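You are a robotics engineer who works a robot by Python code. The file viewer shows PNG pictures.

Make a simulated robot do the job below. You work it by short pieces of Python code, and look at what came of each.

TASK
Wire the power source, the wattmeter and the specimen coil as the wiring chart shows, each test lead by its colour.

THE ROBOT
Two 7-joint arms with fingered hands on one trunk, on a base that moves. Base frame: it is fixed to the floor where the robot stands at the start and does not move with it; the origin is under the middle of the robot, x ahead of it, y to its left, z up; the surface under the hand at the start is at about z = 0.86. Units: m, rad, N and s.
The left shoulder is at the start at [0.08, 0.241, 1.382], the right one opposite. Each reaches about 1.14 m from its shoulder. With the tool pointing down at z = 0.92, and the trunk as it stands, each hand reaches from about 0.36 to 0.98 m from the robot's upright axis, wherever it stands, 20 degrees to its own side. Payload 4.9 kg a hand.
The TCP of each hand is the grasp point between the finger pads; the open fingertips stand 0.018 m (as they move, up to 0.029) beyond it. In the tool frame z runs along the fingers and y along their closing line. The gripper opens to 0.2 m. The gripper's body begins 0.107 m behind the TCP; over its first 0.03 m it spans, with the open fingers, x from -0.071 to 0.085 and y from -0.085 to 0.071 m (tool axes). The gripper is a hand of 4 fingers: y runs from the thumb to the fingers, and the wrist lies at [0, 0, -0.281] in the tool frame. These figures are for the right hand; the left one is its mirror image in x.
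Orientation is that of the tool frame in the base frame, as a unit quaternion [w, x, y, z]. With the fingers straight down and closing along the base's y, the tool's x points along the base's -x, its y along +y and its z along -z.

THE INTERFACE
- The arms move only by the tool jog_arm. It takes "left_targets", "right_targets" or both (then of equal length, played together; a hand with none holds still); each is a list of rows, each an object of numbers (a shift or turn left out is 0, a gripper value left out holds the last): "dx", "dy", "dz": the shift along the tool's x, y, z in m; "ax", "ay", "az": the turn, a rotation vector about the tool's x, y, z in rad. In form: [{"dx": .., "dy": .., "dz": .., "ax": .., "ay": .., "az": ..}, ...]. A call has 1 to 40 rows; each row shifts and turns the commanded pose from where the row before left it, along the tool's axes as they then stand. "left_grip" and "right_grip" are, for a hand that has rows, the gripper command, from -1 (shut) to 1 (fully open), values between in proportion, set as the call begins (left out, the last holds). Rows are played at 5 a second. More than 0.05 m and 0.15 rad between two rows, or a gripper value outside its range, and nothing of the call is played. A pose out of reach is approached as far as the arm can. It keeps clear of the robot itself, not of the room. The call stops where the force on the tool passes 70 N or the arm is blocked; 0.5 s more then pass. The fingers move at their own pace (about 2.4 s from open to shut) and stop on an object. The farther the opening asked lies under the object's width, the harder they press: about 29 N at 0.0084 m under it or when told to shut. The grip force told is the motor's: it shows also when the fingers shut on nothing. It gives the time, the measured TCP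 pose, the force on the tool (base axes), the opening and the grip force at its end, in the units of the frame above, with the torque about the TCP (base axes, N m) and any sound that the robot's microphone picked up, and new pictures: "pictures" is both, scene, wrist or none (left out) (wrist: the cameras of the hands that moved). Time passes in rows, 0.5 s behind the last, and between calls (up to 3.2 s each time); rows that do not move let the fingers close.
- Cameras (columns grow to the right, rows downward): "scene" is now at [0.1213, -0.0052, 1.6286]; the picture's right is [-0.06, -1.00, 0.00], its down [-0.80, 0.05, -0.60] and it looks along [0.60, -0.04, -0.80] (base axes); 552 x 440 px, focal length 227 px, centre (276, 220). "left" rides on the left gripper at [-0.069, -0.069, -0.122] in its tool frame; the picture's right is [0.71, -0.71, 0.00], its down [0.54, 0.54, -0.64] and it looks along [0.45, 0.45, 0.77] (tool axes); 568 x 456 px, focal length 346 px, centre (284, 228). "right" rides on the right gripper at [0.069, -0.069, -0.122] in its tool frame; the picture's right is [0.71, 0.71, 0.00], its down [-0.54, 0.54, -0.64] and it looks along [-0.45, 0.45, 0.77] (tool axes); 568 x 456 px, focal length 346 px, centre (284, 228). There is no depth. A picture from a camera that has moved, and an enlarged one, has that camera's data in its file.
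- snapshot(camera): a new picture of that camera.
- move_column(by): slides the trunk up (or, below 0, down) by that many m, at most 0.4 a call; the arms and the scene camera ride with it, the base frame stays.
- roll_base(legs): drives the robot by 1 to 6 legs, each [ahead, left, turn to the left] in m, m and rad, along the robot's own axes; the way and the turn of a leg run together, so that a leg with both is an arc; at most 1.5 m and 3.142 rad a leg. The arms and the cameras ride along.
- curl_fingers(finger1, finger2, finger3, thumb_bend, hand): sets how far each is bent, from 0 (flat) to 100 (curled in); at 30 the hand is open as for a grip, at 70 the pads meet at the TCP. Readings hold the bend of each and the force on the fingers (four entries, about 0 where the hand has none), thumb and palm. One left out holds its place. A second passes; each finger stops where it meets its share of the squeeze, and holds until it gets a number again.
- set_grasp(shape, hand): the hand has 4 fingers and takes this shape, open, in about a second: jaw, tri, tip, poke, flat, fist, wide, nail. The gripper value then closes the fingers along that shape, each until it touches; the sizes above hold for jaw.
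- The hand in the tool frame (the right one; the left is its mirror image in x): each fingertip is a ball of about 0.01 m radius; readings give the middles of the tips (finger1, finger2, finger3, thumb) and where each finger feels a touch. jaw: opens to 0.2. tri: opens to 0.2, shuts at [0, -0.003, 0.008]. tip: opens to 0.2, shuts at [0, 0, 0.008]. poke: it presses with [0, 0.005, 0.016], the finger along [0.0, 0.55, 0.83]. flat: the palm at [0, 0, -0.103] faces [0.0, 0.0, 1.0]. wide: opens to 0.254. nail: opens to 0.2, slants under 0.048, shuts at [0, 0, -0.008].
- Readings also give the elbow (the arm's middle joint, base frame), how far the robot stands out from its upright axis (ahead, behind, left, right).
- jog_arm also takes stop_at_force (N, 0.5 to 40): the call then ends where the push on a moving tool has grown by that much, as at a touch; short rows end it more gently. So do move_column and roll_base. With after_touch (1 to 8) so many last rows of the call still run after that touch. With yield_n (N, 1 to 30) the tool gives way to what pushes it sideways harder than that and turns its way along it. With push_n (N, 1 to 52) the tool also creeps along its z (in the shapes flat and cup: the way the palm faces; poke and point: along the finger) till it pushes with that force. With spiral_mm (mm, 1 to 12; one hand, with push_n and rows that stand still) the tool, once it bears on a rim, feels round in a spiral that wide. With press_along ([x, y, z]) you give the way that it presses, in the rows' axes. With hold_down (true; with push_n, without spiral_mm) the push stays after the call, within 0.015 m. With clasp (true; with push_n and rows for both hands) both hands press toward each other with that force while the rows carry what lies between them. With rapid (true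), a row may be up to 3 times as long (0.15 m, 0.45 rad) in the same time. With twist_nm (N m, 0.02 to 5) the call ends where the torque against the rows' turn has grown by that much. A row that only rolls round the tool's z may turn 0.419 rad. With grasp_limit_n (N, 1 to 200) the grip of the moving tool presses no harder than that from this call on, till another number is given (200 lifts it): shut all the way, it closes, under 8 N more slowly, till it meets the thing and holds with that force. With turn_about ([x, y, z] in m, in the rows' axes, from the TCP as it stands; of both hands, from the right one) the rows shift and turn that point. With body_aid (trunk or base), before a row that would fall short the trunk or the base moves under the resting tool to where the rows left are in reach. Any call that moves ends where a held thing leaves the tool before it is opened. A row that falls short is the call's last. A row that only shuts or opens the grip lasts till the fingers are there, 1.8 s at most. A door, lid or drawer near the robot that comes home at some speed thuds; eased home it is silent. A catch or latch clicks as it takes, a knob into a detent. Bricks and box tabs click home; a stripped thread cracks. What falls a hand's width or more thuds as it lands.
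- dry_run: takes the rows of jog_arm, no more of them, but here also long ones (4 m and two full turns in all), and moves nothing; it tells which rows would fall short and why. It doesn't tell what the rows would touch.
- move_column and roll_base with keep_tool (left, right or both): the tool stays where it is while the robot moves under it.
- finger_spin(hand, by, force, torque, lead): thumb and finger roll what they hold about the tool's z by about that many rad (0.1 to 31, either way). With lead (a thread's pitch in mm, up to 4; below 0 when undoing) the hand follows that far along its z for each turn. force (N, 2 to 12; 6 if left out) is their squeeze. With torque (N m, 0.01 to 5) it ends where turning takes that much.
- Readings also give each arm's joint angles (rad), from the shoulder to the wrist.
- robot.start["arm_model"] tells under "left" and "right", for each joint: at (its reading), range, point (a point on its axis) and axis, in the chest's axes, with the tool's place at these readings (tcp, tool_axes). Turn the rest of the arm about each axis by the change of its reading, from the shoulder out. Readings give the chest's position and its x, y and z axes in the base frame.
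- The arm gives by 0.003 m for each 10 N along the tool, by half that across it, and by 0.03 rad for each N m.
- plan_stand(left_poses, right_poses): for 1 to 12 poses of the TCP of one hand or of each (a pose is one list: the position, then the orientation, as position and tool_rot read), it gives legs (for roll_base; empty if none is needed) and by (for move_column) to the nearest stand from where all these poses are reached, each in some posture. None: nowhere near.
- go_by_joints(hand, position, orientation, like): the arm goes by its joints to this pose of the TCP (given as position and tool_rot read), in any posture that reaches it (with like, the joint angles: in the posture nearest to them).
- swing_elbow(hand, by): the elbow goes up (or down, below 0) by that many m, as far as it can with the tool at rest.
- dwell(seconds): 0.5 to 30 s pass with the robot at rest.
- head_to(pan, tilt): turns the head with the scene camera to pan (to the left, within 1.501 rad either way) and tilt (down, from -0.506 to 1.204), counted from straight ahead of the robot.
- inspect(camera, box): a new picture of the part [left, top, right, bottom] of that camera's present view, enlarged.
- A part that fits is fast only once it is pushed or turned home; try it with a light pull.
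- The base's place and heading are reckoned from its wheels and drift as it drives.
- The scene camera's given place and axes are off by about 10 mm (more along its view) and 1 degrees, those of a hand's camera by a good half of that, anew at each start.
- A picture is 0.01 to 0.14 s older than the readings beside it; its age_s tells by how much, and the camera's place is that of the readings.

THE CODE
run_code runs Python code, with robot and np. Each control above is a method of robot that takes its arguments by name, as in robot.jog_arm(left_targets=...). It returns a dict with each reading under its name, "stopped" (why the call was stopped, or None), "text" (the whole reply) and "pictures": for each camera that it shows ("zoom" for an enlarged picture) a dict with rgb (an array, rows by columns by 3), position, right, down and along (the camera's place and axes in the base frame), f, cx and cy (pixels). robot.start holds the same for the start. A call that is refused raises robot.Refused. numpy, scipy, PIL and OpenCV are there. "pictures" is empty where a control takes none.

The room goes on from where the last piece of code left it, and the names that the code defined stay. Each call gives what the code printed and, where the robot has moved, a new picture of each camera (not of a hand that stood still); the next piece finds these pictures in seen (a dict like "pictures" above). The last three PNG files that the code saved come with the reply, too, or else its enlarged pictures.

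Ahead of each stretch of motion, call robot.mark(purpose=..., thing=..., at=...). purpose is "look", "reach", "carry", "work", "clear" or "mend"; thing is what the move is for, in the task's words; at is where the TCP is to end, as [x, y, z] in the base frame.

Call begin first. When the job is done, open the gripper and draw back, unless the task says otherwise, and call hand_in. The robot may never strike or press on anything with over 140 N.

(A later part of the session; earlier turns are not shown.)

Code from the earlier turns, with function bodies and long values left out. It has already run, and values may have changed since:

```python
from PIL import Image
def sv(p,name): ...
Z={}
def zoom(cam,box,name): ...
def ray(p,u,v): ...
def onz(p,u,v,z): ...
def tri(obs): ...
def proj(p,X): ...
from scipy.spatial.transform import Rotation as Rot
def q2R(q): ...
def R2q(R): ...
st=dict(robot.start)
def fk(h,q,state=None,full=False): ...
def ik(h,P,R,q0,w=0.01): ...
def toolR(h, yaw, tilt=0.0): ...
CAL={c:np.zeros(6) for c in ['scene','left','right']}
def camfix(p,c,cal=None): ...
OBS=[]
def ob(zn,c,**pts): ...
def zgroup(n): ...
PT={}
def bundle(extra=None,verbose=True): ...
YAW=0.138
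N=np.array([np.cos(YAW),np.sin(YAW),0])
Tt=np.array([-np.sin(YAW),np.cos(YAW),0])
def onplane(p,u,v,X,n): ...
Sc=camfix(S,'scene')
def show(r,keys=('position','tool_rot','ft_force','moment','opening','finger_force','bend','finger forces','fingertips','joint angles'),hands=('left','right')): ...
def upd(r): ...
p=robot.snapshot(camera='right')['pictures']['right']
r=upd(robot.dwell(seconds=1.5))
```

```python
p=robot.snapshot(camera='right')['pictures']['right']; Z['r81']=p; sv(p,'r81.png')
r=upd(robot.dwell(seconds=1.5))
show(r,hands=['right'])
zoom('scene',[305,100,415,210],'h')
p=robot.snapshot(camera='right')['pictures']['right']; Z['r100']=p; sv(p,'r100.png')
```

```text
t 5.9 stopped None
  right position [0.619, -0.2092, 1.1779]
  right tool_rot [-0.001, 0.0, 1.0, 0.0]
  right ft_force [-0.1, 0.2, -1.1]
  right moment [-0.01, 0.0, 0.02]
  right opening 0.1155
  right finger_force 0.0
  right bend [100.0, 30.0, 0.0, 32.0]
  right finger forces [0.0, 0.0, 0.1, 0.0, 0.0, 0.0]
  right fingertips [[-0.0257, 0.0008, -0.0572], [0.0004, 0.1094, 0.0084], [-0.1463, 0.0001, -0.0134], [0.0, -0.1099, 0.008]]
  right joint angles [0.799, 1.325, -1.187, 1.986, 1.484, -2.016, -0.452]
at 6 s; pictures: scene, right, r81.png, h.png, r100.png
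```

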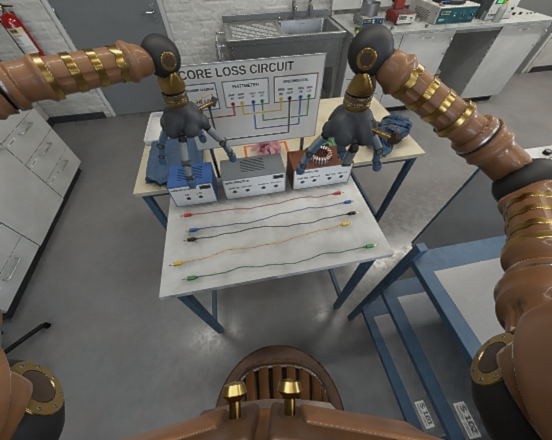

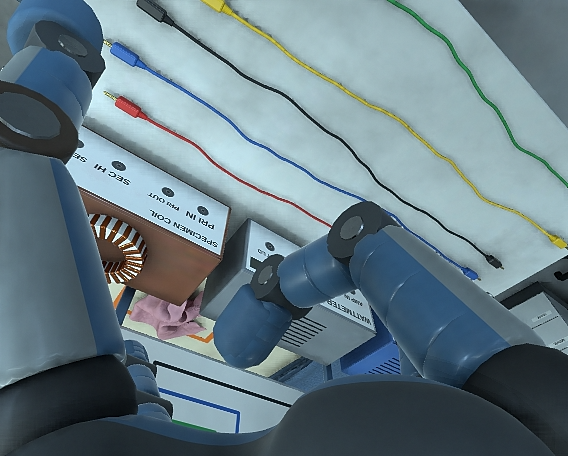

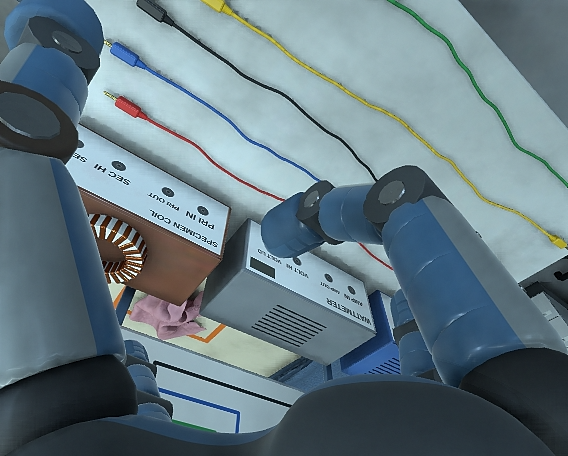

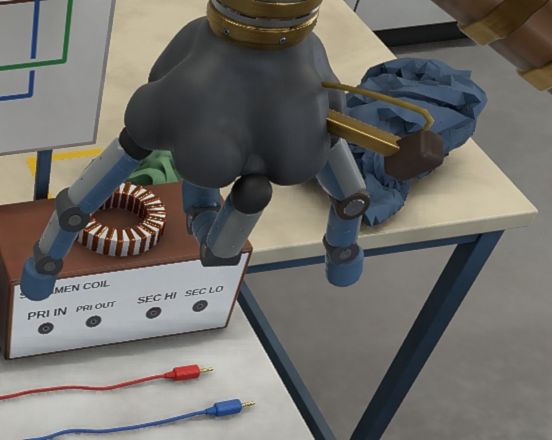

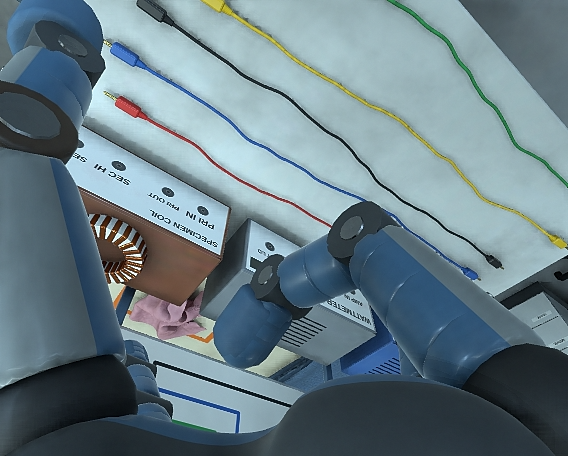

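```python
def tcam(h):
    s=1 if h=='right' else -1
    p=robot.start['pictures'][h]; P=np.array(robot.start[h+'_position']); R=q2R(robot.start[h+'_tool_rot'])
    return dict(position=R.T@(np.array(p['position'])-P),right=R.T@p['right'],down=R.T@p['down'],along=R.T@p['along'],f=p['f'],cx=p['cx'],cy=p['cy'])
tc=tcam('right'); print(tc)
for nm,pts,tip in [('100',[(352,228),(265,275)],(-0.0257,0,-0.0572)),('81',[(391,192),(315,195)],(-0.0068,0,-0.0161)),('48',[(483,140),(422,95)],(0.0615,0,0.0152))]:
    for yy in [-0.011,-0.013]:
        print(nm,yy,[onplane(tc,*uv,np.array([0,yy,0]),np.array([0,1.,0])) for uv in pts], 'tip px',proj(tc,tip))
print([onplane(tc,*uv,np.array([0.012,0,0]),np.array([1.,0,0])) for uv in [(30,115),(55,38)]])
zoom('right',[190,170,480,403],'f100')
```

```text
{'position': array([ 0.0696, -0.0705, -0.1224]), 'right': array([0.7078, 0.7064, 0.0005]), 'down': array([-0.5408,  0.5423, -0.643 ]), 'along': array([-0.4545,  0.4548,  0.7659]), 'f': 346.3, 'cx': 284.0, 'cy': 228.0}
100 -0.011 [array([ 0.038 , -0.011 , -0.0456]), array([ 0.0008, -0.011 , -0.0399])] tip px [235.2213 360.3734]
100 -0.013 [array([ 0.0391, -0.013 , -0.0482]), array([ 0.0031, -0.013 , -0.0427])] tip px [235.2213 360.3734]
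81 -0.011 [array([ 0.0523, -0.011 , -0.042 ]), array([ 0.0263, -0.011 , -0.0168])] tip px [274.0646 254.2906]
81 -0.013 [array([ 0.0529, -0.013 , -0.0447]), array([ 0.0278, -0.013 , -0.0204])] tip px [274.0646 254.2906]
48 -0.011 [array([ 0.077 , -0.011 , -0.0459]), array([ 0.0736, -0.011 , -0.0082])] tip px [392.2346 115.5812]
48 -0.013 [array([ 0.0768, -0.013 , -0.0484]), array([ 0.0735, -0.013 , -0.012 ])] tip px [392.2346 115.5812]
[array([ 0.012 , -0.0879, -0.0518]), array([ 0.012 , -0.099 , -0.0194])]
at 6 s; pictures: f100.png
```

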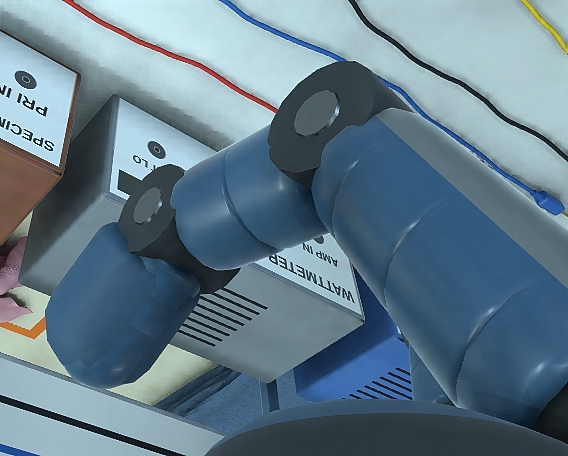

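```python
def toolR(h,yaw,tilt=0.0,roll=0.0):
    # pin along tool -x (leaning); roll about the pin axis, positive = hand leans to the right of the pin
    d=np.array([np.cos(yaw),np.sin(yaw),0]); dn=np.array([0,0,-1.])
    z=dn*np.cos(tilt)+d*np.sin(tilt); f=d*np.cos(tilt)-dn*np.sin(tilt)
    x=-f
    return Rot.from_rotvec(d*roll).as_matrix()@np.array([x,np.cross(z,x),z]).T
TH=np.radians(42)
def poses():
    out=[]
    for c,a,b in [('red','HI','AIN'),('blue','VHI','SHI'),('black','LO','POUT'),('yellow','AOUT','PIN'),('green','VLO','SLO')]:
        for e,s_ in (('L',a),('R',b)):
            d=PT[c+e+'_t']-PT[c+e+'_b']; yaw=np.arctan2(d[1],d[0])
            if c=='red': yaw+=-0.5 if e=='L' else 0.5
            out.append((c+e,PT[c+e+'_b']+[0,0,0.008],toolR('left',yaw,TH)))
            out.append((s_,PT[s_]-0.025*N+[0,0,0.008],toolR('left',YAW,TH)))
    return out
st0=dict(st)
for dz,dy in [(0,0),(-0.15,0),(-0.1,-0.15)]:
    st['chest position']=list(np.array(st0['chest position'])+[0,dy,dz]); print('dz',dz,'dy',dy)
    q=np.array(st['left_joint angles'])
    for n,P,R in poses():
        q1,e=ik('left',P,R,np.array(st['left_joint angles'])); pts=fk('left',q1,full=True)[2]
        print('%8s'%n,np.round(q1,2),round(e,3),'elbow',np.round(pts[3],2),'sw',round(np.linalg.norm(pts[5]-pts[1]),3))
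st.update(st0)
for n in PT:
    if n.endswith('_b') or zgroup(n)=='sock' or n.endswith('_bl') or n.endswith('_br'): print(n,round(PT[n]@N,4),round(PT[n]@Tt,4))
```

```text
dz 0 dy 0
    redL [ 0.69  1.32 -1.99  1.65 -2.42  1.69  0.77] 0.0 elbow [0.44 0.48 1.25] sw 0.646
      HI [ 1.14  1.22 -1.92  1.93 -2.74  1.08 -0.28] 0.0 elbow [0.29 0.6  1.21] sw 0.557
    redR [-0.05  1.26 -1.81  1.04 -2.04  0.51 -1.12] 0.0 elbow [0.5  0.18 1.24] sw 0.787
     AIN [ 0.69  1.26 -1.91  1.83 -2.73  1.27  0.01] 0.0 elbow [0.43 0.48 1.23] sw 0.591
   blueL [ 0.55  1.34 -1.99  1.55 -2.03  1.86  1.27] 0.0 elbow [0.47 0.43 1.26] sw 0.674
     VHI [ 0.4   1.29 -1.89  1.66 -2.65  1.31  0.13] 0.0 elbow [0.49 0.37 1.25] sw 0.643
   blueR [-0.08  1.15 -1.55  0.92 -1.53  0.67 -2.17] 0.0 elbow [0.48 0.17 1.2 ] sw 0.808
     SHI [-0.41  1.37 -1.96  0.74 -2.23  1.09  0.09] 0.0 elbow [0.46 0.03 1.28] sw 0.832
  blackL [ 0.63  1.3  -2.    1.7  -2.09  1.92  1.33] 0.0 elbow [0.45 0.46 1.25] sw 0.63
      LO [ 1.03  1.23 -1.93  1.93 -2.76  1.14 -0.2 ] 0.0 elbow [0.33 0.58 1.22] sw 0.56
  blackR [ 0.01  1.16 -1.66  1.15 -1.64  0.63 -1.99] 0.0 elbow [0.49 0.2  1.2 ] sw 0.767
    POUT [-0.18  1.37 -1.9   1.07 -2.39  1.2   0.17] 0.0 elbow [0.5  0.12 1.28] sw 0.782
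 yellowL [ 0.8   1.27 -2.06  1.95 -2.09  1.99  1.51] 0.0 elbow [0.4  0.52 1.23] sw 0.552
    AOUT [ 0.56  1.27 -1.9   1.76 -2.7   1.3   0.07] 0.0 elbow [0.46 0.43 1.24] sw 0.611
 yellowR [ 0.14  1.22 -1.84  1.45 -1.92  0.54 -1.54] 0.0 elbow [0.5  0.26 1.22] sw 0.7
     PIN [-0.04  1.35 -1.88  1.26 -2.47  1.25  0.19] 0.0 elbow [0.51 0.19 1.27] sw 0.744
  greenL [ 0.69  1.28 -2.13  2.08 -2.02  1.99  1.71] 0.0 elbow [0.43 0.48 1.23] sw 0.509
     VLO [ 0.26  1.31 -1.88  1.55 -2.6   1.31  0.16] 0.0 elbow [0.5  0.31 1.25] sw 0.672
  greenR [ 0.03  1.2  -1.85  1.55 -2.16  0.59 -1.27] 0.0 elbow [0.49 0.21 1.21] sw 0.672
     SLO [-0.71  1.3  -2.    0.19 -1.97  0.94 -0.16] 0.081 elbow [ 0.38 -0.07  1.25] sw 0.864
dz -0.15 dy 0
    redL [ 0.72  1.54 -1.87  1.82 -2.21  1.8   0.76] 0.0 elbow [0.44 0.51 1.21] sw 0.593
      HI [ 1.14  1.43 -1.74  2.09 -2.48  1.21 -0.3 ] 0.0 elbow [0.3  0.62 1.16] sw 0.505
    redR [ 0.03  1.44 -1.73  1.26 -1.98  0.7  -1.08] 0.0 elbow [0.52 0.21 1.17] sw 0.744
     AIN [ 0.71  1.47 -1.76  1.98 -2.47  1.38 -0.01] 0.0 elbow [0.45 0.5  1.18] sw 0.542
   blueL [ 0.57  1.64 -1.97  1.73 -1.75  1.88  1.31] 0.0 elbow [0.48 0.45 1.25] sw 0.623
     VHI [ 0.42  1.51 -1.77  1.81 -2.42  1.42  0.09] 0.0 elbow [0.5  0.38 1.2 ] sw 0.598
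   blueR [ 0.01  1.33 -1.55  1.15 -1.56  0.79 -1.93] 0.0 elbow [0.52 0.2  1.13] sw 0.766
     SHI [-0.31  1.57 -1.87  0.98 -2.16  1.27  0.05] 0.0 elbow [0.49 0.07 1.22] sw 0.798
  blackL [ 0.62  1.64 -1.97  1.88 -1.75  1.89  1.39] 0.0 elbow [0.47 0.47 1.25] sw 0.575
      LO [ 1.03  1.44 -1.75  2.08 -2.49  1.27 -0.22] 0.0 elbow [0.34 0.6  1.16] sw 0.507
  blackR [ 0.07  1.34 -1.6   1.35 -1.64  0.77 -1.8 ] 0.0 elbow [0.52 0.23 1.13] sw 0.723
    POUT [-0.12  1.57 -1.83  1.25 -2.25  1.34  0.11] 0.0 elbow [0.52 0.15 1.22] sw 0.745
 yellowL [ 0.74  1.69 -2.02  2.13 -1.68  1.86  1.61] 0.0 elbow [0.43 0.51 1.27] sw 0.489
    AOUT [ 0.58  1.49 -1.76  1.91 -2.45  1.41  0.04] 0.0 elbow [0.47 0.45 1.19] sw 0.564
 yellowR [ 0.19  1.38 -1.7   1.63 -1.85  0.72 -1.45] 0.0 elbow [0.52 0.28 1.14] sw 0.651
     PIN [ 0.02  1.56 -1.81  1.42 -2.3   1.38  0.14] 0.0 elbow [0.53 0.21 1.22] sw 0.706
  greenL [ 0.6   1.72 -2.06  2.27 -1.6   1.82  1.81] 0.0 elbow [0.47 0.46 1.28] sw 0.439
     VLO [ 0.3   1.53 -1.77  1.71 -2.39  1.42  0.12] 0.0 elbow [0.52 0.33 1.2 ] sw 0.629
  greenR [ 0.06  1.38 -1.72  1.73 -2.02  0.75 -1.22] 0.0 elbow [0.52 0.23 1.14] sw 0.621
     SLO [-0.51  1.55 -1.93  0.65 -2.05  1.19 -0.07] 0.0 elbow [ 0.45 -0.01  1.21] sw 0.842
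dz -0.1 dy -0.15
    redL [ 0.97  1.47 -1.92  1.78 -2.39  1.62  0.56] 0.0 elbow [0.36 0.43 1.22] sw 0.608
      HI [ 1.36  1.37 -1.78  1.93 -2.43  0.95 -0.6 ] 0.0 elbow [0.21 0.51 1.18] sw 0.558
    redR [ 0.35  1.36 -1.77  1.49 -2.05  0.66 -1.16] 0.0 elbow [0.5  0.2  1.18] sw 0.688
     AIN [ 1.02  1.37 -1.8   1.99 -2.56  1.2  -0.24] 0.0 elbow [0.34 0.44 1.18] sw 0.54
   blueL [ 0.84  1.52 -1.96  1.71 -2.03  1.85  1.09] 0.0 elbow [0.41 0.4  1.24] sw 0.626
     VHI [ 0.74  1.4  -1.8   1.91 -2.56  1.3  -0.06] 0.0 elbow [0.43 0.36 1.2 ] sw 0.565
   blueR [ 0.33  1.24 -1.61  1.4  -1.59  0.8  -2.03] 0.0 elbow [0.49 0.19 1.14] sw 0.713
     SHI [ 0.06  1.48 -1.83  1.39 -2.37  1.32  0.12] 0.0 elbow [0.53 0.07 1.23] sw 0.714
  blackL [ 0.93  1.49 -1.96  1.87 -2.08  1.9   1.13] 0.0 elbow [0.38 0.42 1.23] sw 0.578
      LO [ 1.29  1.36 -1.79  1.97 -2.48  1.02 -0.5 ] 0.0 elbow [0.24 0.5  1.18] sw 0.547
  blackR [ 0.39  1.25 -1.67  1.57 -1.66  0.77 -1.92] 0.0 elbow [0.49 0.21 1.14] sw 0.666
    POUT [ 0.22  1.47 -1.81  1.56 -2.43  1.35  0.12] 0.0 elbow [0.52 0.15 1.22] sw 0.67
 yellowL [ 1.12  1.47 -1.98  2.09 -2.11  1.97  1.24] 0.0 elbow [0.31 0.47 1.22] sw 0.503
    AOUT [ 0.9   1.38 -1.8   1.96 -2.57  1.25 -0.15] 0.0 elbow [0.38 0.41 1.19] sw 0.548
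 yellowR [ 0.52  1.31 -1.79  1.81 -1.84  0.7  -1.63] 0.0 elbow [0.47 0.27 1.16] sw 0.596
     PIN [ 0.35  1.45 -1.81  1.67 -2.47  1.36  0.09] 0.0 elbow [0.51 0.2  1.22] sw 0.639
  greenL [ 1.06  1.49 -2.06  2.28 -2.05  1.99  1.45] 0.0 elbow [0.33 0.46 1.23] sw 0.435
     VLO [ 0.62  1.41 -1.8   1.85 -2.54  1.33 -0.  ] 0.0 elbow [0.46 0.31 1.2 ] sw 0.584
  greenR [ 0.41  1.3  -1.83  1.97 -2.08  0.72 -1.33] 0.0 elbow [0.49 0.22 1.15] sw 0.546
     SLO [-0.08  1.5  -1.85  1.22 -2.31  1.28  0.11] 0.0 elbow [0.52 0.01 1.24] sw 0.752
AIN 0.8183 0.0319
AOUT 0.8184 -0.0228
C_bl 0.8185 -0.2247
HI 0.8178 0.2258
LO 0.8178 0.1758
PIN 0.8182 -0.2668
POUT 0.8182 -0.3214
P_bl 0.818 0.2873
P_br 0.8184 0.1123
SHI 0.8181 -0.3913
SLO 0.8188 -0.4461
VHI 0.8187 -0.0923
VLO 0.8187 -0.1471
W_bl 0.8188 0.0734
W_br 0.8177 -0.1903
blackL_b 0.6349 0.222
blackR_b 0.6365 -0.4337
blueL_b 0.6791 0.2147
blueR_b 0.6969 -0.4408
greenL_b 0.4751 0.2165
greenR_b 0.4755 -0.4406
redL_b 0.7601 0.2405
redR_b 0.7547 -0.4152
yellowL_b 0.5407 0.2669
yellowR_b 0.5893 -0.389
at 6 s; pictures: none, as the robot has not moved
```

```python
from scipy.spatial.transform import Slerp
from scipy.interpolate import CubicSpline
def pose(h): return np.array(st[h+'_position'],float),q2R(st[h+'_tool_rot'])
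def to_rows(Ps,Rs):
    rows=[]
    for i in range(1,len(Ps)):
        d=Rs[i-1].T@(Ps[i]-Ps[i-1]); a=Rot.from_matrix(Rs[i-1].T@Rs[i]).as_rotvec()
        rows.append(dict(dx=float(d[0]),dy=float(d[1]),dz=float(d[2]),ax=float(a[0]),ay=float(a[1]),az=float(a[2])))
    return rows
def path(h,wps,v=0.04,w=0.12,n=None,start=None,smooth=0.12):
    # flowing path through waypoints (corners rounded), eased at both ends
    P0,R0=start or pose(h); Ps=[P0]+[np.array(p,float) for p,_ in wps]; Rs=[R0]+[r for _,r in wps]
    seg=[max(np.linalg.norm(Ps[i+1]-Ps[i])/v,Rot.from_matrix(Rs[i].T@Rs[i+1]).magnitude()/w,1e-3) for i in range(len(wps))]
    s=np.r_[0,np.cumsum(seg)]; L=s[-1]
    n=n or max(2,int(np.ceil(L+2)))
    t=np.linspace(0,1,n+1); a=min(0.5,2.0/n)
    u=np.where(t<a,t*t/(2*a),np.where(t>1-a,(1-a)-(1-t)**2/(2*a),t-a/2))/(1-a)*L; u=np.clip(u,0,L)
    sl=Slerp(s,Rot.from_matrix(np.array(Rs))); PP=[];RR=[]
    for x in u:
        k=min(smooth*L,x,L-x,1.5) if len(wps)>1 else 0; xs=np.clip(x+k*np.linspace(-1,1,9),0,L)
        PP.append(np.array([np.interp(xs,s,[p[j] for p in Ps]).mean() for j in range(3)])); RR.append(sl(xs).mean().as_matrix())
    return PP,RR
def rowsfor(h,wps,**k): return to_rows(*path(h,wps,**k))
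for uv in [(410,245),(470,240),(420,180),(500,170),(552,330)]: print(uv,onz(Sc,*uv,0.8))
zoom('scene',[380,120,552,300],'rightside')
az,el=np.radians(70),np.radians(30)
al=np.array([np.cos(el)*np.cos(az),np.cos(el)*np.sin(az),-np.sin(el)])
P0,R0=pose('right'); a0=R0@tc['along']
Rz=Rot.from_euler('z',az-np.arctan2(a0[1],a0[0])).as_matrix(); a1=Rz@a0; ax=np.cross(a1,al)
Rpark=Rot.from_rotvec(ax/np.linalg.norm(ax)*np.arccos(a1@al)).as_matrix()@Rz@R0; Ppark=np.array([0.60,-0.68,1.31])
print(Rpark, ik('right',Ppark,Rpark,np.array(st['right_joint angles'])))
Rh=toolR('left',np.radians(80),np.radians(40)); Ph=np.array([0.70,0.34,1.13])
rl=rowsfor('left',[(Ph,Rh)],n=17); rr=rowsfor('right',[(Ppark,Rpark)],n=17)
print(robot.dry_run(left_targets=rl,right_targets=rr)['text'])
```

```text
(410, 245) [ 0.5636 -0.5698  0.8   ]
(470, 240) [ 0.5729 -0.8262  0.8   ]
(420, 180) [ 0.931  -0.7697  0.8   ]
(500, 170) [ 0.978  -1.2153  0.8   ]
(552, 330) [ 0.2265 -0.9032  0.8   ]
[[-0.8927 -0.4355  0.1155]
 [-0.3812  0.8667  0.3216]
 [-0.2402  0.2431 -0.9398]] (array([ 1.3473,  1.5212, -1.014 ,  1.2601,  1.7061, -1.9871, -2.0001]), 0.00010767964718740777)
every row is in reach
left fingertips at the last pose, as now bent (base frame): [[0.713, 0.428, 1.196], [0.59, 0.365, 1.125], [0.684, 0.262, 1.055], [0.807, 0.326, 1.126]]
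right fingertips at the last pose, as now bent (base frame): [[0.617, -0.689, 1.372], [0.554, -0.583, 1.331], [0.729, -0.629, 1.359], [0.649, -0.773, 1.278]]
at 6 s; pictures: scene, rightside.png
```

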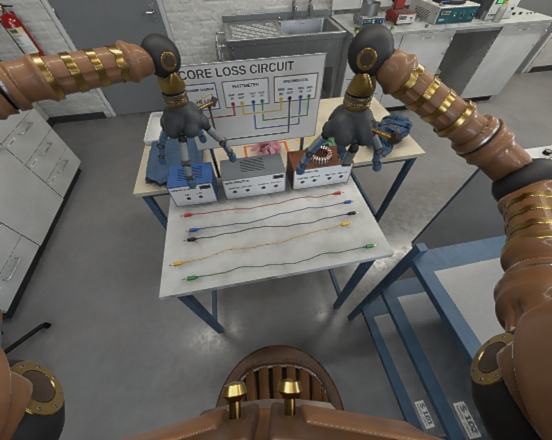

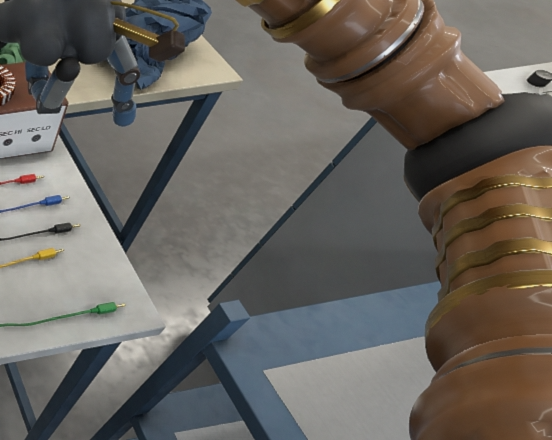

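```python
p=zoom('scene',[330,220,552,440],'cart')
pc=camfix(Z['rightside'],'scene')
for z in [0.7,0.8,0.9,1.0,1.1]:
    X=onz(pc,232,305,z); print(z,X,[np.round(proj(camfix(p,'scene'),[X[0],X[1],zz])) for zz in (0.0,0.2)])
```

```text
0.7 [ 0.6154 -0.6899  0.7   ] [array([191., 149.]), array([211., 128.])]
0.8 [ 0.562  -0.6155  0.8   ] [array([174., 165.]), array([193., 146.])]
0.9 [ 0.5086 -0.5411  0.9   ] [array([157., 182.]), array([174., 165.])]
1.0 [ 0.4552 -0.4667  1.    ] [array([138., 200.]), array([154., 185.])]
1.1 [ 0.4018 -0.3923  1.1   ] [array([120., 219.]), array([134., 205.])]
at 6 s; pictures: cart.png
```

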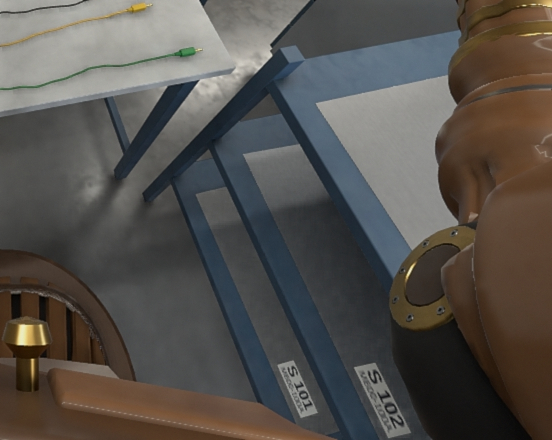

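```python
robot.mark(purpose='reach',thing='red test lead, left plug',at=[0.72,0.343,0.875])
r=upd(robot.curl_fingers(finger1=0,finger2=58,finger3=100,thumb_bend=56,hand='left'))
Ppark=np.array([0.60,-0.66,1.34])
rl=rowsfor('left',[(Ph,Rh)],n=17); rr=rowsfor('right',[(Ppark,Rpark)],n=17)
r=upd(robot.jog_arm(left_targets=rl,right_targets=rr,right_grip=1.0))
show(r); print(r['right_elbow'],r['left_elbow'],r['trunk travel left (down, up)'])
```

```text
t 12.4 stopped None
  left position [0.7014, 0.3383, 1.1295]
  left tool_rot [0.262, -0.605, 0.719, 0.219]
  left ft_force [0.7, 0.8, -0.4]
  left moment [-0.05, -0.05, -0.02]
  left opening 0.1325
  left finger_force 0.0
  left bend [8.0, 57.0, 100.0, 56.0]
  left finger forces [0.0, 0.1, 0.0, 0.1, 0.0, 0.0]
  left fingertips [[-0.1387, 0.0003, -0.0104], [0.0002, 0.0432, 0.0083], [-0.0259, -0.0001, -0.057], [-0.0003, -0.0451, 0.008]]
  left joint angles [0.674, 1.862, -1.913, 1.833, -1.782, 1.733, 0.946]
  right position [0.5997, -0.6609, 1.3414]
  right tool_rot [0.09, -0.209, 0.963, 0.145]
  right ft_force [-0.3, -0.3, -0.2]
  right moment [0.02, 0.04, 0.0]
  right opening 0.1999
  right finger_force 0.0
  right bend [0.0, 30.0, 0.0, 30.0]
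  right finger forces [0.0, 0.0, 0.1, 0.0, 0.0, 0.0]
  right fingertips [[0.1467, -0.0002, -0.0127], [0.0004, 0.1094, 0.0084], [-0.1463, 0.0001, -0.0134], [0.0, -0.1099, 0.008]]
  right joint angles [1.433, 1.737, -1.262, 1.302, 1.995, -1.803, -1.997]
[0.1815, -0.6689, 1.4698] [0.4426, 0.4782, 1.4993] [-0.4, 0.44]
at 12 s; pictures: scene, right, left
```

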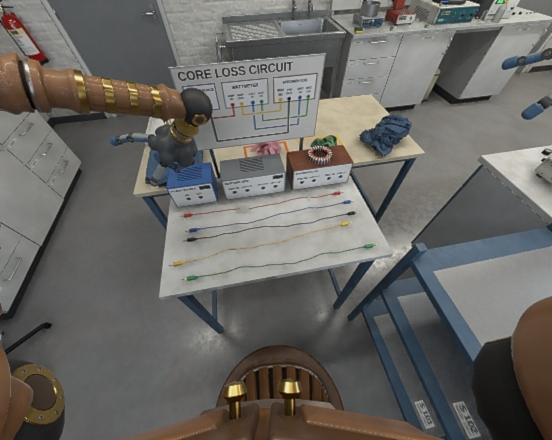

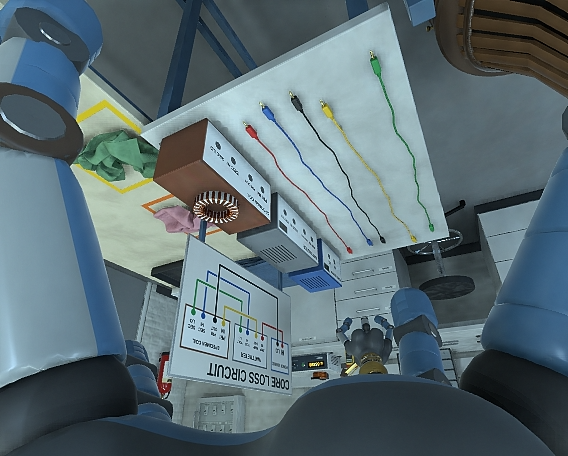

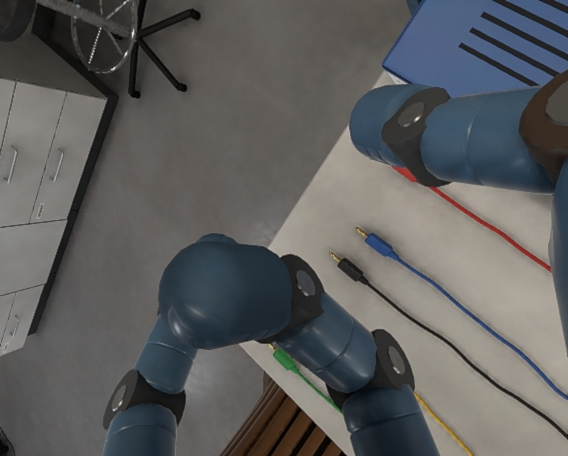

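```python
zoom('scene',[175,50,335,150],'chart')
zoom('right',[160,90,320,250],'r2a')
zoom('right',[250,180,400,300],'r2b')
```

```text
at 12 s; pictures: chart.png, r2a.png, r2b.png
```

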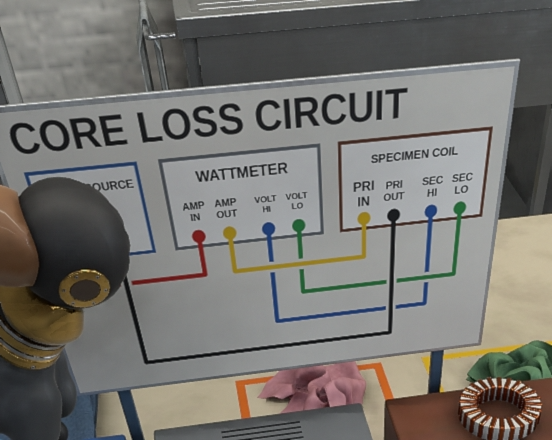

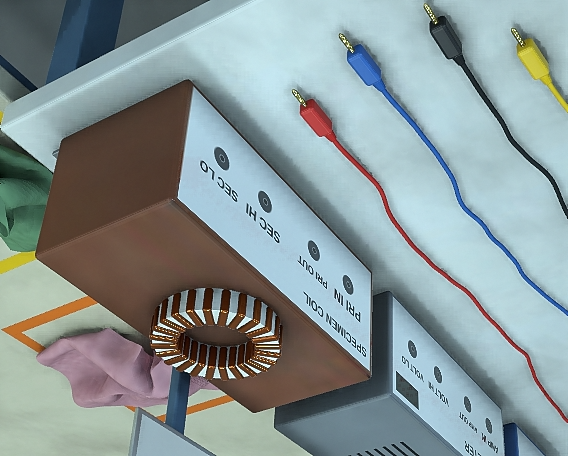

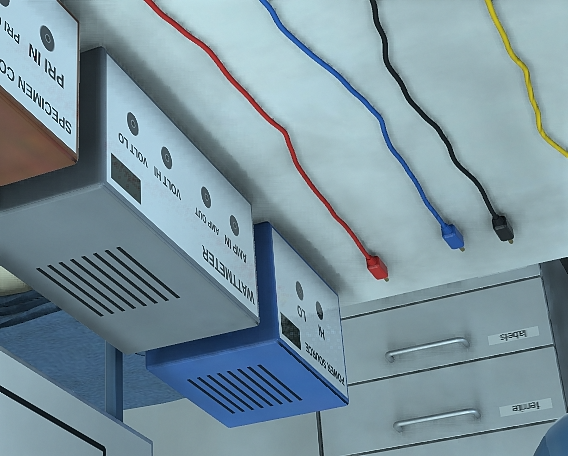

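```python
zoom('left',[310,150,460,300],'l2a')
zoom('left',[360,0,568,167],'l2b')
zoom('right',[225,40,415,170],'r2c')
```

```text
at 12 s; pictures: l2a.png, l2b.png, r2c.png
```

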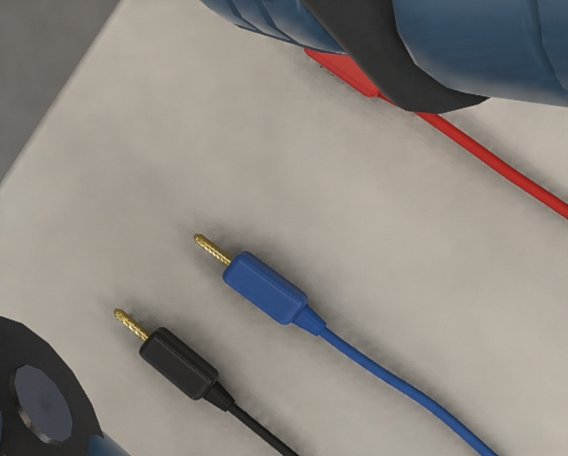

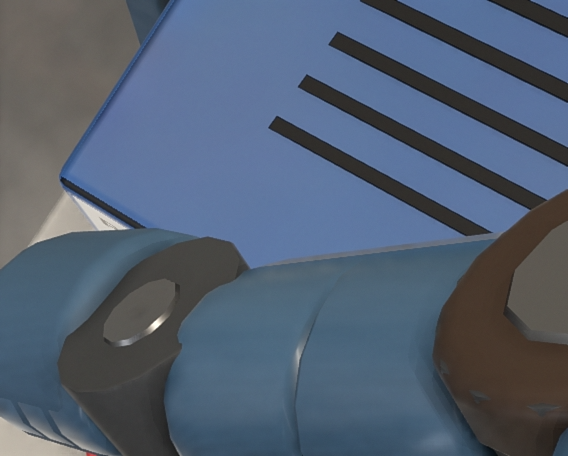

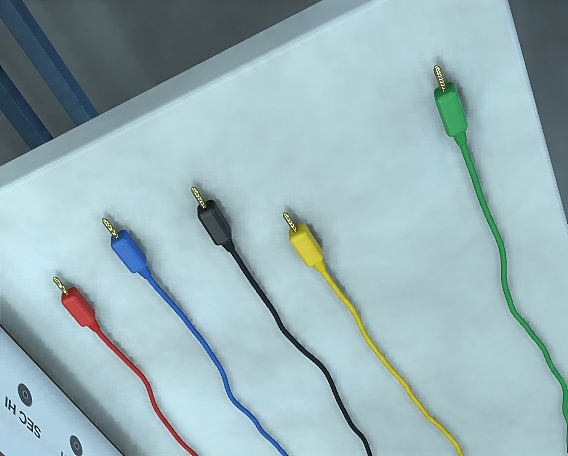

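```python
p=zoom('right',[160,230,310,400],'chart2'); Image.fromarray(p['rgb']).rotate(180).save('chart2.png')
ob('r2a','right',SLO=(222,158),SHI=(265,202),POUT=(314,251),PIN=(348,284),C_br=(190,81),C_tr=(174,201),C_tl=(371,379),C_bl=(372,272),redR_t=(294,90),redR_b=(316,119),blueR_t=(340,33),blueR_b=(364,66),blackR_b=(446,38),yellowR_b=(534,60),yellowR_t=(514,26))
ob('r2b','right',VLO=(133,123),VHI=(167,158),AOUT=(206,197),AIN=(234,225),LO=(299,290),HI=(319,310),P_tl=(348,404),P_tr=(279,339),P_br=(269,223),W_tr=(106,181),W_br=(104,48),W_tl=(258,324),redL_b=(377,267),blueL_b=(452,236),blackL_b=(502,228),Wv2=(120,247),Wv1=(180,298),Pv1=(302,399))
ob('r2c','right',greenR_t=(437,65),greenR_b=(450,110),blackR_t=(194,187))
ob('l2a','left',blueL_t=(195,235),blueL_b=(265,288),blackL_t=(116,310),blackL_b=(179,363))
ob('l2b','left',P_tl=(62,179),Pv1=(271,122))
s,G=bundle()
def resid():
    out={}
    for zn,p,c,n,uv in OBS: out.setdefault(zn,[]).append(proj(camfix(p,c),PT[n])-uv)
    for k,v in out.items(): print(k,np.round(np.mean(v,0),1),np.round(np.abs(v).max(),1),end=' | ')
resid()
tl=tcam('left'); print(tl)
for uv in [(410,118),(566,108)]: print(onplane(tl,*uv,np.array([-0.011,0,0]),np.array([1.,0,0])))
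```

```text
cost 15.223449781297505 327
{'scene': array([ 0.0004,  0.0048,  0.0048, -0.0077, -0.0151, -0.0017]), 'left': array([ 0.0008,  0.0014,  0.0204, -0.0016, -0.0027,  0.0011]), 'right': array([-0.001 ,  0.003 , -0.0113,  0.004 ,  0.0005,  0.01  ])}
{'plug': np.float64(0.8687390950531784), 'sock': np.float64(0.9052801867926661), 'tab': np.float64(0.8636748190217716), 'topC': np.float64(0.9798360599368194), 'topP': np.float64(0.9795812131690383), 'topW': np.float64(0.9804662297022092)}
AIN [0.8044 0.1437 0.9052]
AOUT [0.8118 0.0894 0.9053]
C_bl [ 0.8398 -0.111   0.8637]
C_br [ 0.8766 -0.3723  0.8637]
C_tl [ 0.8401 -0.1101  0.9798]
C_tr [ 0.8758 -0.3721  0.9798]
HI [0.7776 0.3363 0.9052]
LO [0.7845 0.2867 0.9051]
PIN [ 0.8451 -0.1528  0.9052]
POUT [ 0.8525 -0.207   0.9054]
P_bl [0.7698 0.3978 0.8636]
P_br [0.7937 0.2239 0.8637]
P_tl [0.7702 0.3978 0.9795]
P_tr [0.7937 0.2237 0.9794]
Pv1 [0.8084 0.3659 0.9799]
SHI [ 0.8621 -0.2763  0.9054]
SLO [ 0.8698 -0.3307  0.9054]
VHI [0.8214 0.0205 0.9054]
VLO [ 0.8289 -0.034   0.9052]
W_bl [0.7994 0.1852 0.8637]
W_br [ 0.8343 -0.0768  0.864 ]
W_tl [0.7994 0.1852 0.98  ]
W_tr [ 0.8334 -0.0773  0.9801]
Wv1 [0.8435 0.1088 0.9807]
Wv2 [0.8572 0.0101 0.9806]
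Wv3 [0.9127 0.1185 0.9806]
Wv4 [0.9271 0.0196 0.9806]
blackL_b [0.597  0.3078 0.8687]
blackL_t [0.5928 0.339  0.8687]
blackR_b [ 0.6877 -0.3437  0.8687]
blackR_t [ 0.6909 -0.3757  0.8687]
blueL_b [0.6418 0.3069 0.8687]
blueL_t [0.6366 0.338  0.8686]
blueR_b [ 0.7492 -0.3425  0.8687]
blueR_t [ 0.7545 -0.3748  0.8687]
greenL_b [0.4386 0.2806 0.8689]
greenL_t [0.4341 0.3114 0.8688]
greenR_b [ 0.5287 -0.3722  0.8688]
greenR_t [ 0.5319 -0.4034  0.8688]
redL_b [0.7186 0.3436 0.8688]
redL_t [0.7148 0.3744 0.8686]
redR_b [ 0.8032 -0.3091  0.8687]
redR_t [ 0.8073 -0.3397  0.8686]
yellowL_b [0.4968 0.3398 0.8689]
yellowL_t [0.4902 0.3701 0.8688]
yellowR_b [ 0.6344 -0.3047  0.8689]
yellowR_t [ 0.6403 -0.3358  0.8686]
sL [0.1 0.1] 0.8 | lP [-0.3 -0.2] 1.2 | r2 [-1.   0.1] 2.0 | sR [-0.1  0.1] 1.5 | rP [-0.3 -0.1] 0.9 | s1 [ 0.1 -0.2] 0.8 | l1 [0.1 0.3] 0.8 | s2 [0.1 0.1] 1.4 | r1 [0.1 0.1] 1.3 | s3 [-0.   0.2] 1.9 | rS [-0.4  0.6] 1.5 | r2a [ 0.2 -0. ] 1.4 | r2b [0.1 0.3] 3.4 | r2c [-0.3  0.1] 0.8 | l2a [-0.4  0.5] 1.0 | l2b [ 0. -0.] 0.3 | {'position': array([-0.0686, -0.0701, -0.1229]), 'right': array([ 0.7082, -0.7061,  0.0001]), 'down': array([ 0.5415,  0.543 , -0.6417]), 'along': array([0.4531, 0.4546, 0.7669]), 'f': 346.3, 'cx': 284.0, 'cy': 228.0}
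[-0.011  -0.0674 -0.0191]
[-0.011  -0.0912 -0.0553]
at 12 s; pictures: chart2.png
```

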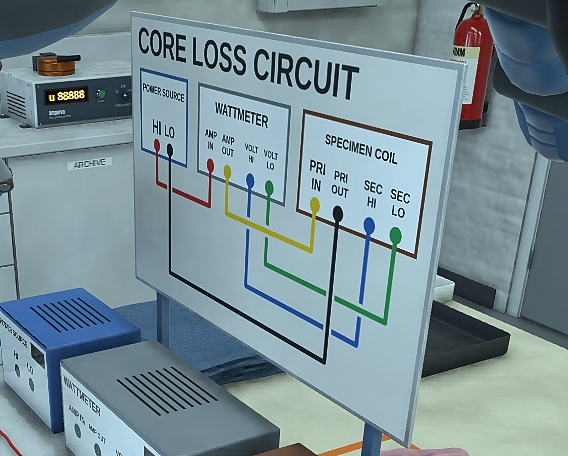

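```python
tlc=camfix(tl,'left'); trc=camfix(tc,'right')
p=zoom('left',[340,40,568,223],'thumb')
zoom('left',[140,215,440,456],'f23')
for xx in (-0.009,-0.011,-0.013):
  print('L thumb56',xx,[onplane(tlc,*uv,np.array([xx,0,0]),np.array([1.,0,0])) for uv in [(410,118),(585,108)]])
  print('L rear',[onplane(tlc,*uv,np.array([0,xx,0]),np.array([0,1.,0])) for uv in [(306,287),(396,358)]])
  print('R rear',[onplane(trc,*uv,np.array([0,xx,0]),np.array([0,1.,0])) for uv in [(265,275),(352,228)]])
  print('L f2',[onplane(tlc,*uv,np.array([xx,0,0]),np.array([1.,0,0])) for uv in [(120,400)]])
print([proj(tlc,t) for t in st['left_fingertips']])
print([proj(p_,t) for p_ in [dict(tlc,f=p['f'],cx=p['cx'],cy=p['cy'])] for t in st['left_fingertips']])
print('toroid top',tri([(camfix(Z['r2a'],'right'),216,347),(camfix(Z['chart'],'scene'),500,400)]))
```

```text
L thumb56 -0.009 [array([-0.009 , -0.0581, -0.0199]), array([-0.009 , -0.0798, -0.0532])]
L rear [array([ 0.0023, -0.009 , -0.041 ]), array([ 0.0475, -0.009 , -0.0456])]
R rear [array([-0.0038, -0.009 , -0.0409]), array([ 0.0376, -0.009 , -0.0479])]
L f2 [array([-0.009 ,  0.0748, -0.0513])]
L thumb56 -0.011 [array([-0.011 , -0.0582, -0.0235]), array([-0.011 , -0.079 , -0.0554])]
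L rear [array([-0.0001, -0.011 , -0.0436]), array([ 0.0434, -0.011 , -0.048 ])]
R rear [array([-0.0015, -0.011 , -0.0437]), array([ 0.0387, -0.011 , -0.0505])]
L f2 [array([-0.011 ,  0.0692, -0.0536])]
L thumb56 -0.013 [array([-0.013 , -0.0583, -0.0271]), array([-0.013 , -0.0782, -0.0577])]
L rear [array([-0.0024, -0.013 , -0.0462]), array([ 0.0393, -0.013 , -0.0504])]
R rear [array([ 0.0008, -0.013 , -0.0465]), array([ 0.0398, -0.013 , -0.0531])]
L f2 [array([-0.013 ,  0.0637, -0.0559])]
[array([-238.2076, -154.5623]), array([216.8081, 255.5114]), array([199.9348, 301.6875]), array([369.4874, 128.6525])]
[array([-1440.4196,  -484.6363]), array([-306.8879,  536.9362]), array([-348.9227,  651.9698]), array([ 73.4655, 220.9063])]
toroid top (array([ 0.923 , -0.2325,  1.0023]), [0.0009, 0.0009])
at 12 s; pictures: thumb.png, f23.png
```

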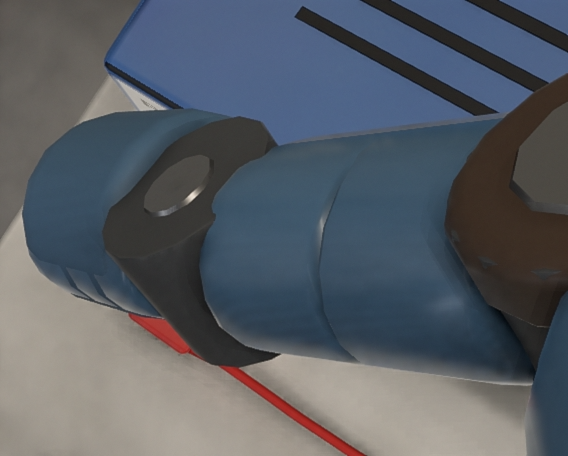

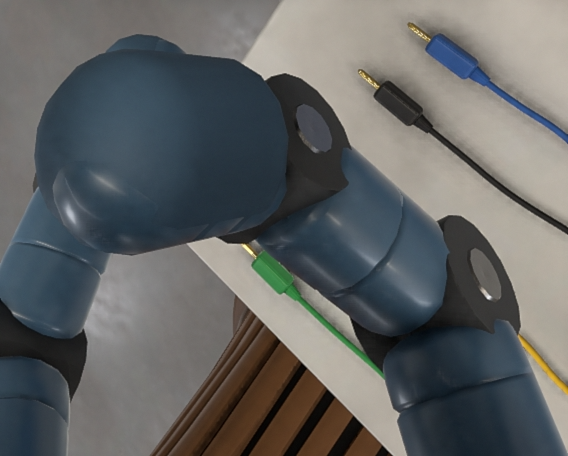

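```python
robot.mark(purpose='reach',thing='red test lead, left plug',at=[0.71,0.343,0.875])
r=upd(robot.curl_fingers(finger2=63,thumb_bend=63,hand='left'))
r=upd(robot.move_column(by=-0.15))
show(r,hands=['left']); print(r['right_position'],r['chest position'])
p=robot.snapshot(camera='left')['pictures']['left']; Z['l3']=p; sv(p,'l3.png')
for n in ['redL_t','redL_b','blueL_t','blackL_t','P_bl','P_tl','HI']: print(n,proj(camfix(p,'left'),PT[n]))
```

```text
t 15.8 stopped None
  left position [0.6996, 0.3391, 0.9803]
  left tool_rot [0.262, -0.605, 0.719, 0.219]
  left ft_force [0.5, 0.8, -0.1]
  left moment [-0.02, 0.0, 0.02]
  left opening 0.1273
  left finger_force 0.0
  left bend [8.0, 63.0, 100.0, 63.0]
  left finger forces [0.0, 0.0, 0.1, 0.0, 0.0, 0.1]
  left fingertips [[-0.1387, 0.0003, -0.0104], [-0.0009, 0.0276, 0.01], [-0.0259, -0.0001, -0.057], [-0.0002, -0.0245, 0.006]]
  left joint angles [0.674, 1.866, -1.915, 1.831, -1.778, 1.731, 0.944]
[0.5997, -0.6614, 1.1924] [0.0059, -0.0011, 1.2324]
redL_t [337.3567 144.81  ]
redL_b [373.392  171.6765]
blueL_t [301.5413 257.5189]
blackL_t [266.9778 291.2645]
P_bl [371.9493  54.2815]
P_tl [294.8007 -44.1866]
HI [452.8561  92.295 ]
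at 16 s; pictures: scene, right, left, l3.png
```

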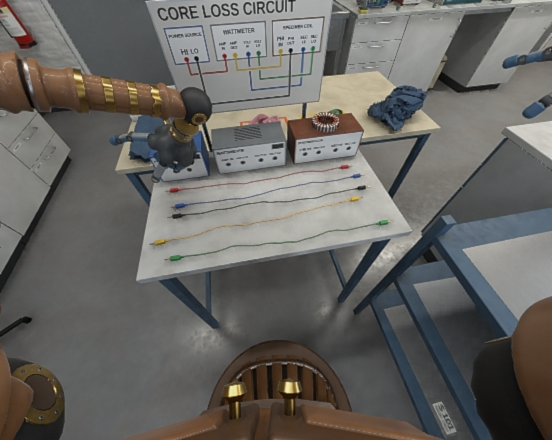

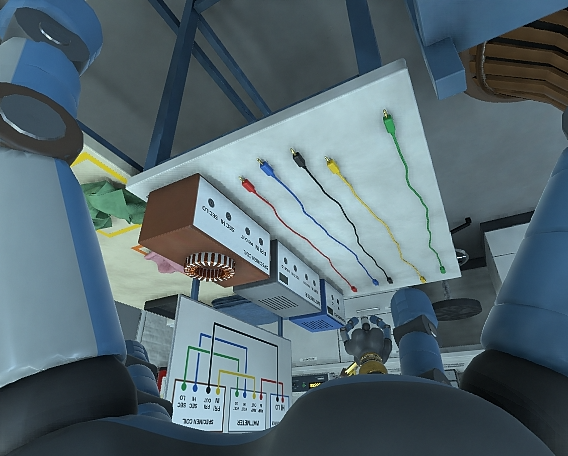

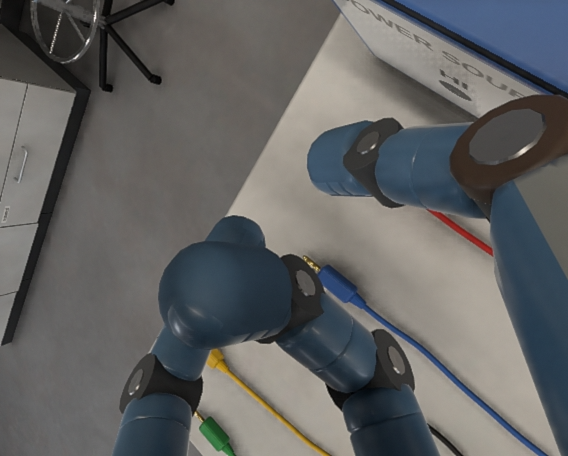

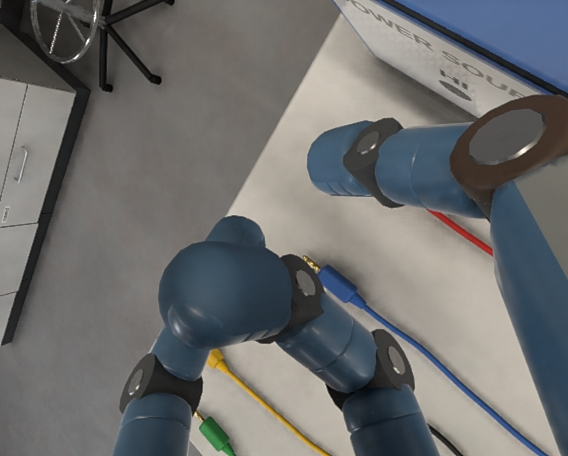

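```python
zoom('left',[400,50,510,138],'l3a')
zoom('left',[285,240,385,320],'l3b')
zoom('scene',[205,130,365,190],'s4')
```

```text
at 16 s; pictures: l3a.png, l3b.png, s4.png
```

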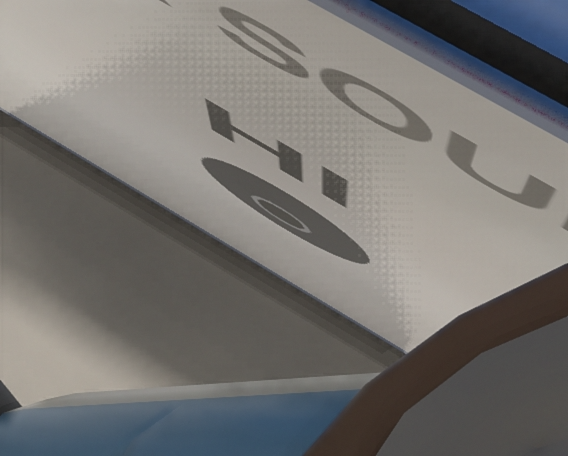

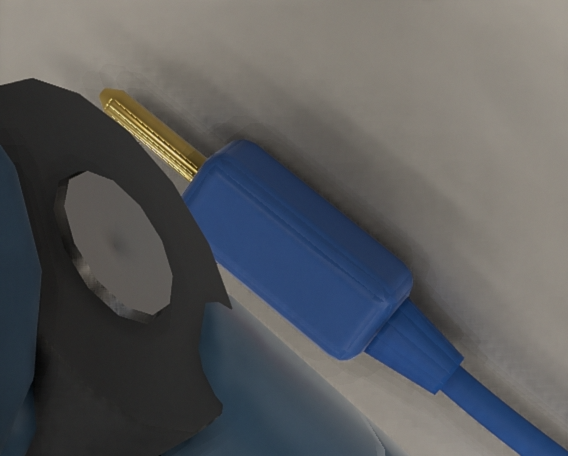

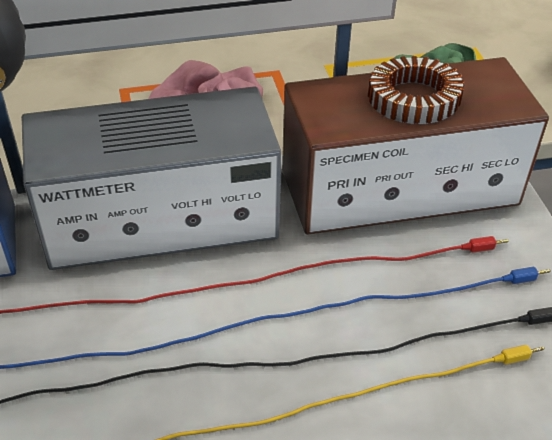

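```python
ob('l3a','left',HI=(282,212))
ob('l3b','left',blueL_t=(101,92),blueL_b=(298,249))
ob('s4','scene',AIN=(81,235),AOUT=(130,229),VHI=(193,220),VLO=(241,214),PIN=(345,200),POUT=(392,193),SHI=(450,185),SLO=(495,179),redR_b=(482,245),redR_t=(509,241),blueR_b=(524,275),yellowR_b=(516,354))
s,G=bundle(verbose=False); print(CAL,G); resid(); print()
for n in ['HI','LO','AIN','redL_b','redL_t','blueL_b','blueL_t','P_tl','P_tr']: print(n,PT[n])
pc=camfix(Z['l3b'],'left')
zt=G['plug']
a=onz(pc,101,92,zt); b=onz(pc,197,172,zt); c=onz(pc,452,378,zt); print(np.linalg.norm(b-a),np.linalg.norm(c-a))
import cv2
def draw_plug(p,cam,tip,d,up=(0,0,1),dims=(0.017,0.030,0.0135,0.0135),img=None,col=(255,255,0)):
    pc=camfix(p,cam); img=np.ascontiguousarray(p['rgb'].copy()) if img is None else img
    d=np.array(d,float);d/=np.linalg.norm(d); l=np.cross(up,d);l/=np.linalg.norm(l);u=np.cross(d,l)
    Lp,Lb,W,H=dims
    def ln(A,B):
        a=proj(pc,A);b=proj(pc,B); cv2.line(img,tuple(int(round(x*16)) for x in a),tuple(int(round(x*16)) for x in b),col,1,cv2.LINE_AA,4)
    ln(tip,tip-d*Lp)
    cs=[(1,1),(1,-1),(-1,-1),(-1,1)]
    for i,(s1,s2) in enumerate(cs):
        o=l*s1*W/2+u*s2*H/2; t1,t2=cs[(i+1)%4]; o2=l*t1*W/2+u*t2*H/2
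        ln(tip-d*Lp+o,tip-d*(Lp+Lb)+o); ln(tip-d*Lp+o,tip-d*Lp+o2); ln(tip-d*(Lp+Lb)+o,tip-d*(Lp+Lb)+o2)
    return img
Image.fromarray(draw_plug(Z['l3b'],'left',a,a-c)).save('ov.png')
```

```text
{'scene': array([ 0.0023,  0.0068,  0.0057, -0.0049, -0.017 , -0.0017]), 'left': array([-0.001 ,  0.0024,  0.0187,  0.0012,  0.0016,  0.0019]), 'right': array([-0.0013,  0.0037, -0.011 ,  0.0044,  0.0001,  0.0099])} {'plug': np.float64(0.8687987528200058), 'sock': np.float64(0.9054933088022116), 'tab': np.float64(0.8638114140239072), 'topC': np.float64(0.980006554146558), 'topP': np.float64(0.9795628386389116), 'topW': np.float64(0.9806640400621379)}
sL [0.3 0.2] 1.4 | lP [-0.7 -0.2] 2.0 | r2 [-1.2 -0.1] 3.7 | sR [-0.1  0.1] 1.6 | rP [-0.1 -0.1] 0.8 | s1 [-0.  -0.3] 1.2 | l1 [0.5 0.4] 1.2 | s2 [0.1 0.1] 1.5 | r1 [0.1 0.2] 1.4 | s3 [-0.1  0.1] 1.8 | rS [-0.4  0.7] 1.5 | r2a [ 0.2 -0.1] 1.3 | r2b [0.1 0.3] 3.2 | r2c [-0.2  0.1] 0.7 | l2a [ 0.8 -0.1] 2.9 | l2b [ 0.3 -0.2] 0.5 | l3a [-0.  0.] 0.0 | l3b [-1.   0.6] 2.2 | s4 [ 0.1 -0.1] 1.4 | 
HI [0.7787 0.3364 0.9052]
LO [0.7853 0.2867 0.9053]
AIN [0.8051 0.1435 0.9055]
redL_b [0.7193 0.3433 0.8688]
redL_t [0.7155 0.3741 0.8687]
blueL_b [0.6431 0.306  0.8687]
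blueL_t [0.6373 0.3382 0.8685]
P_tl [0.7708 0.3982 0.9795]
P_tr [0.7949 0.2238 0.9793]
0.016635735525713333 0.05758023264243445
at 16 s; pictures: ov.png
```

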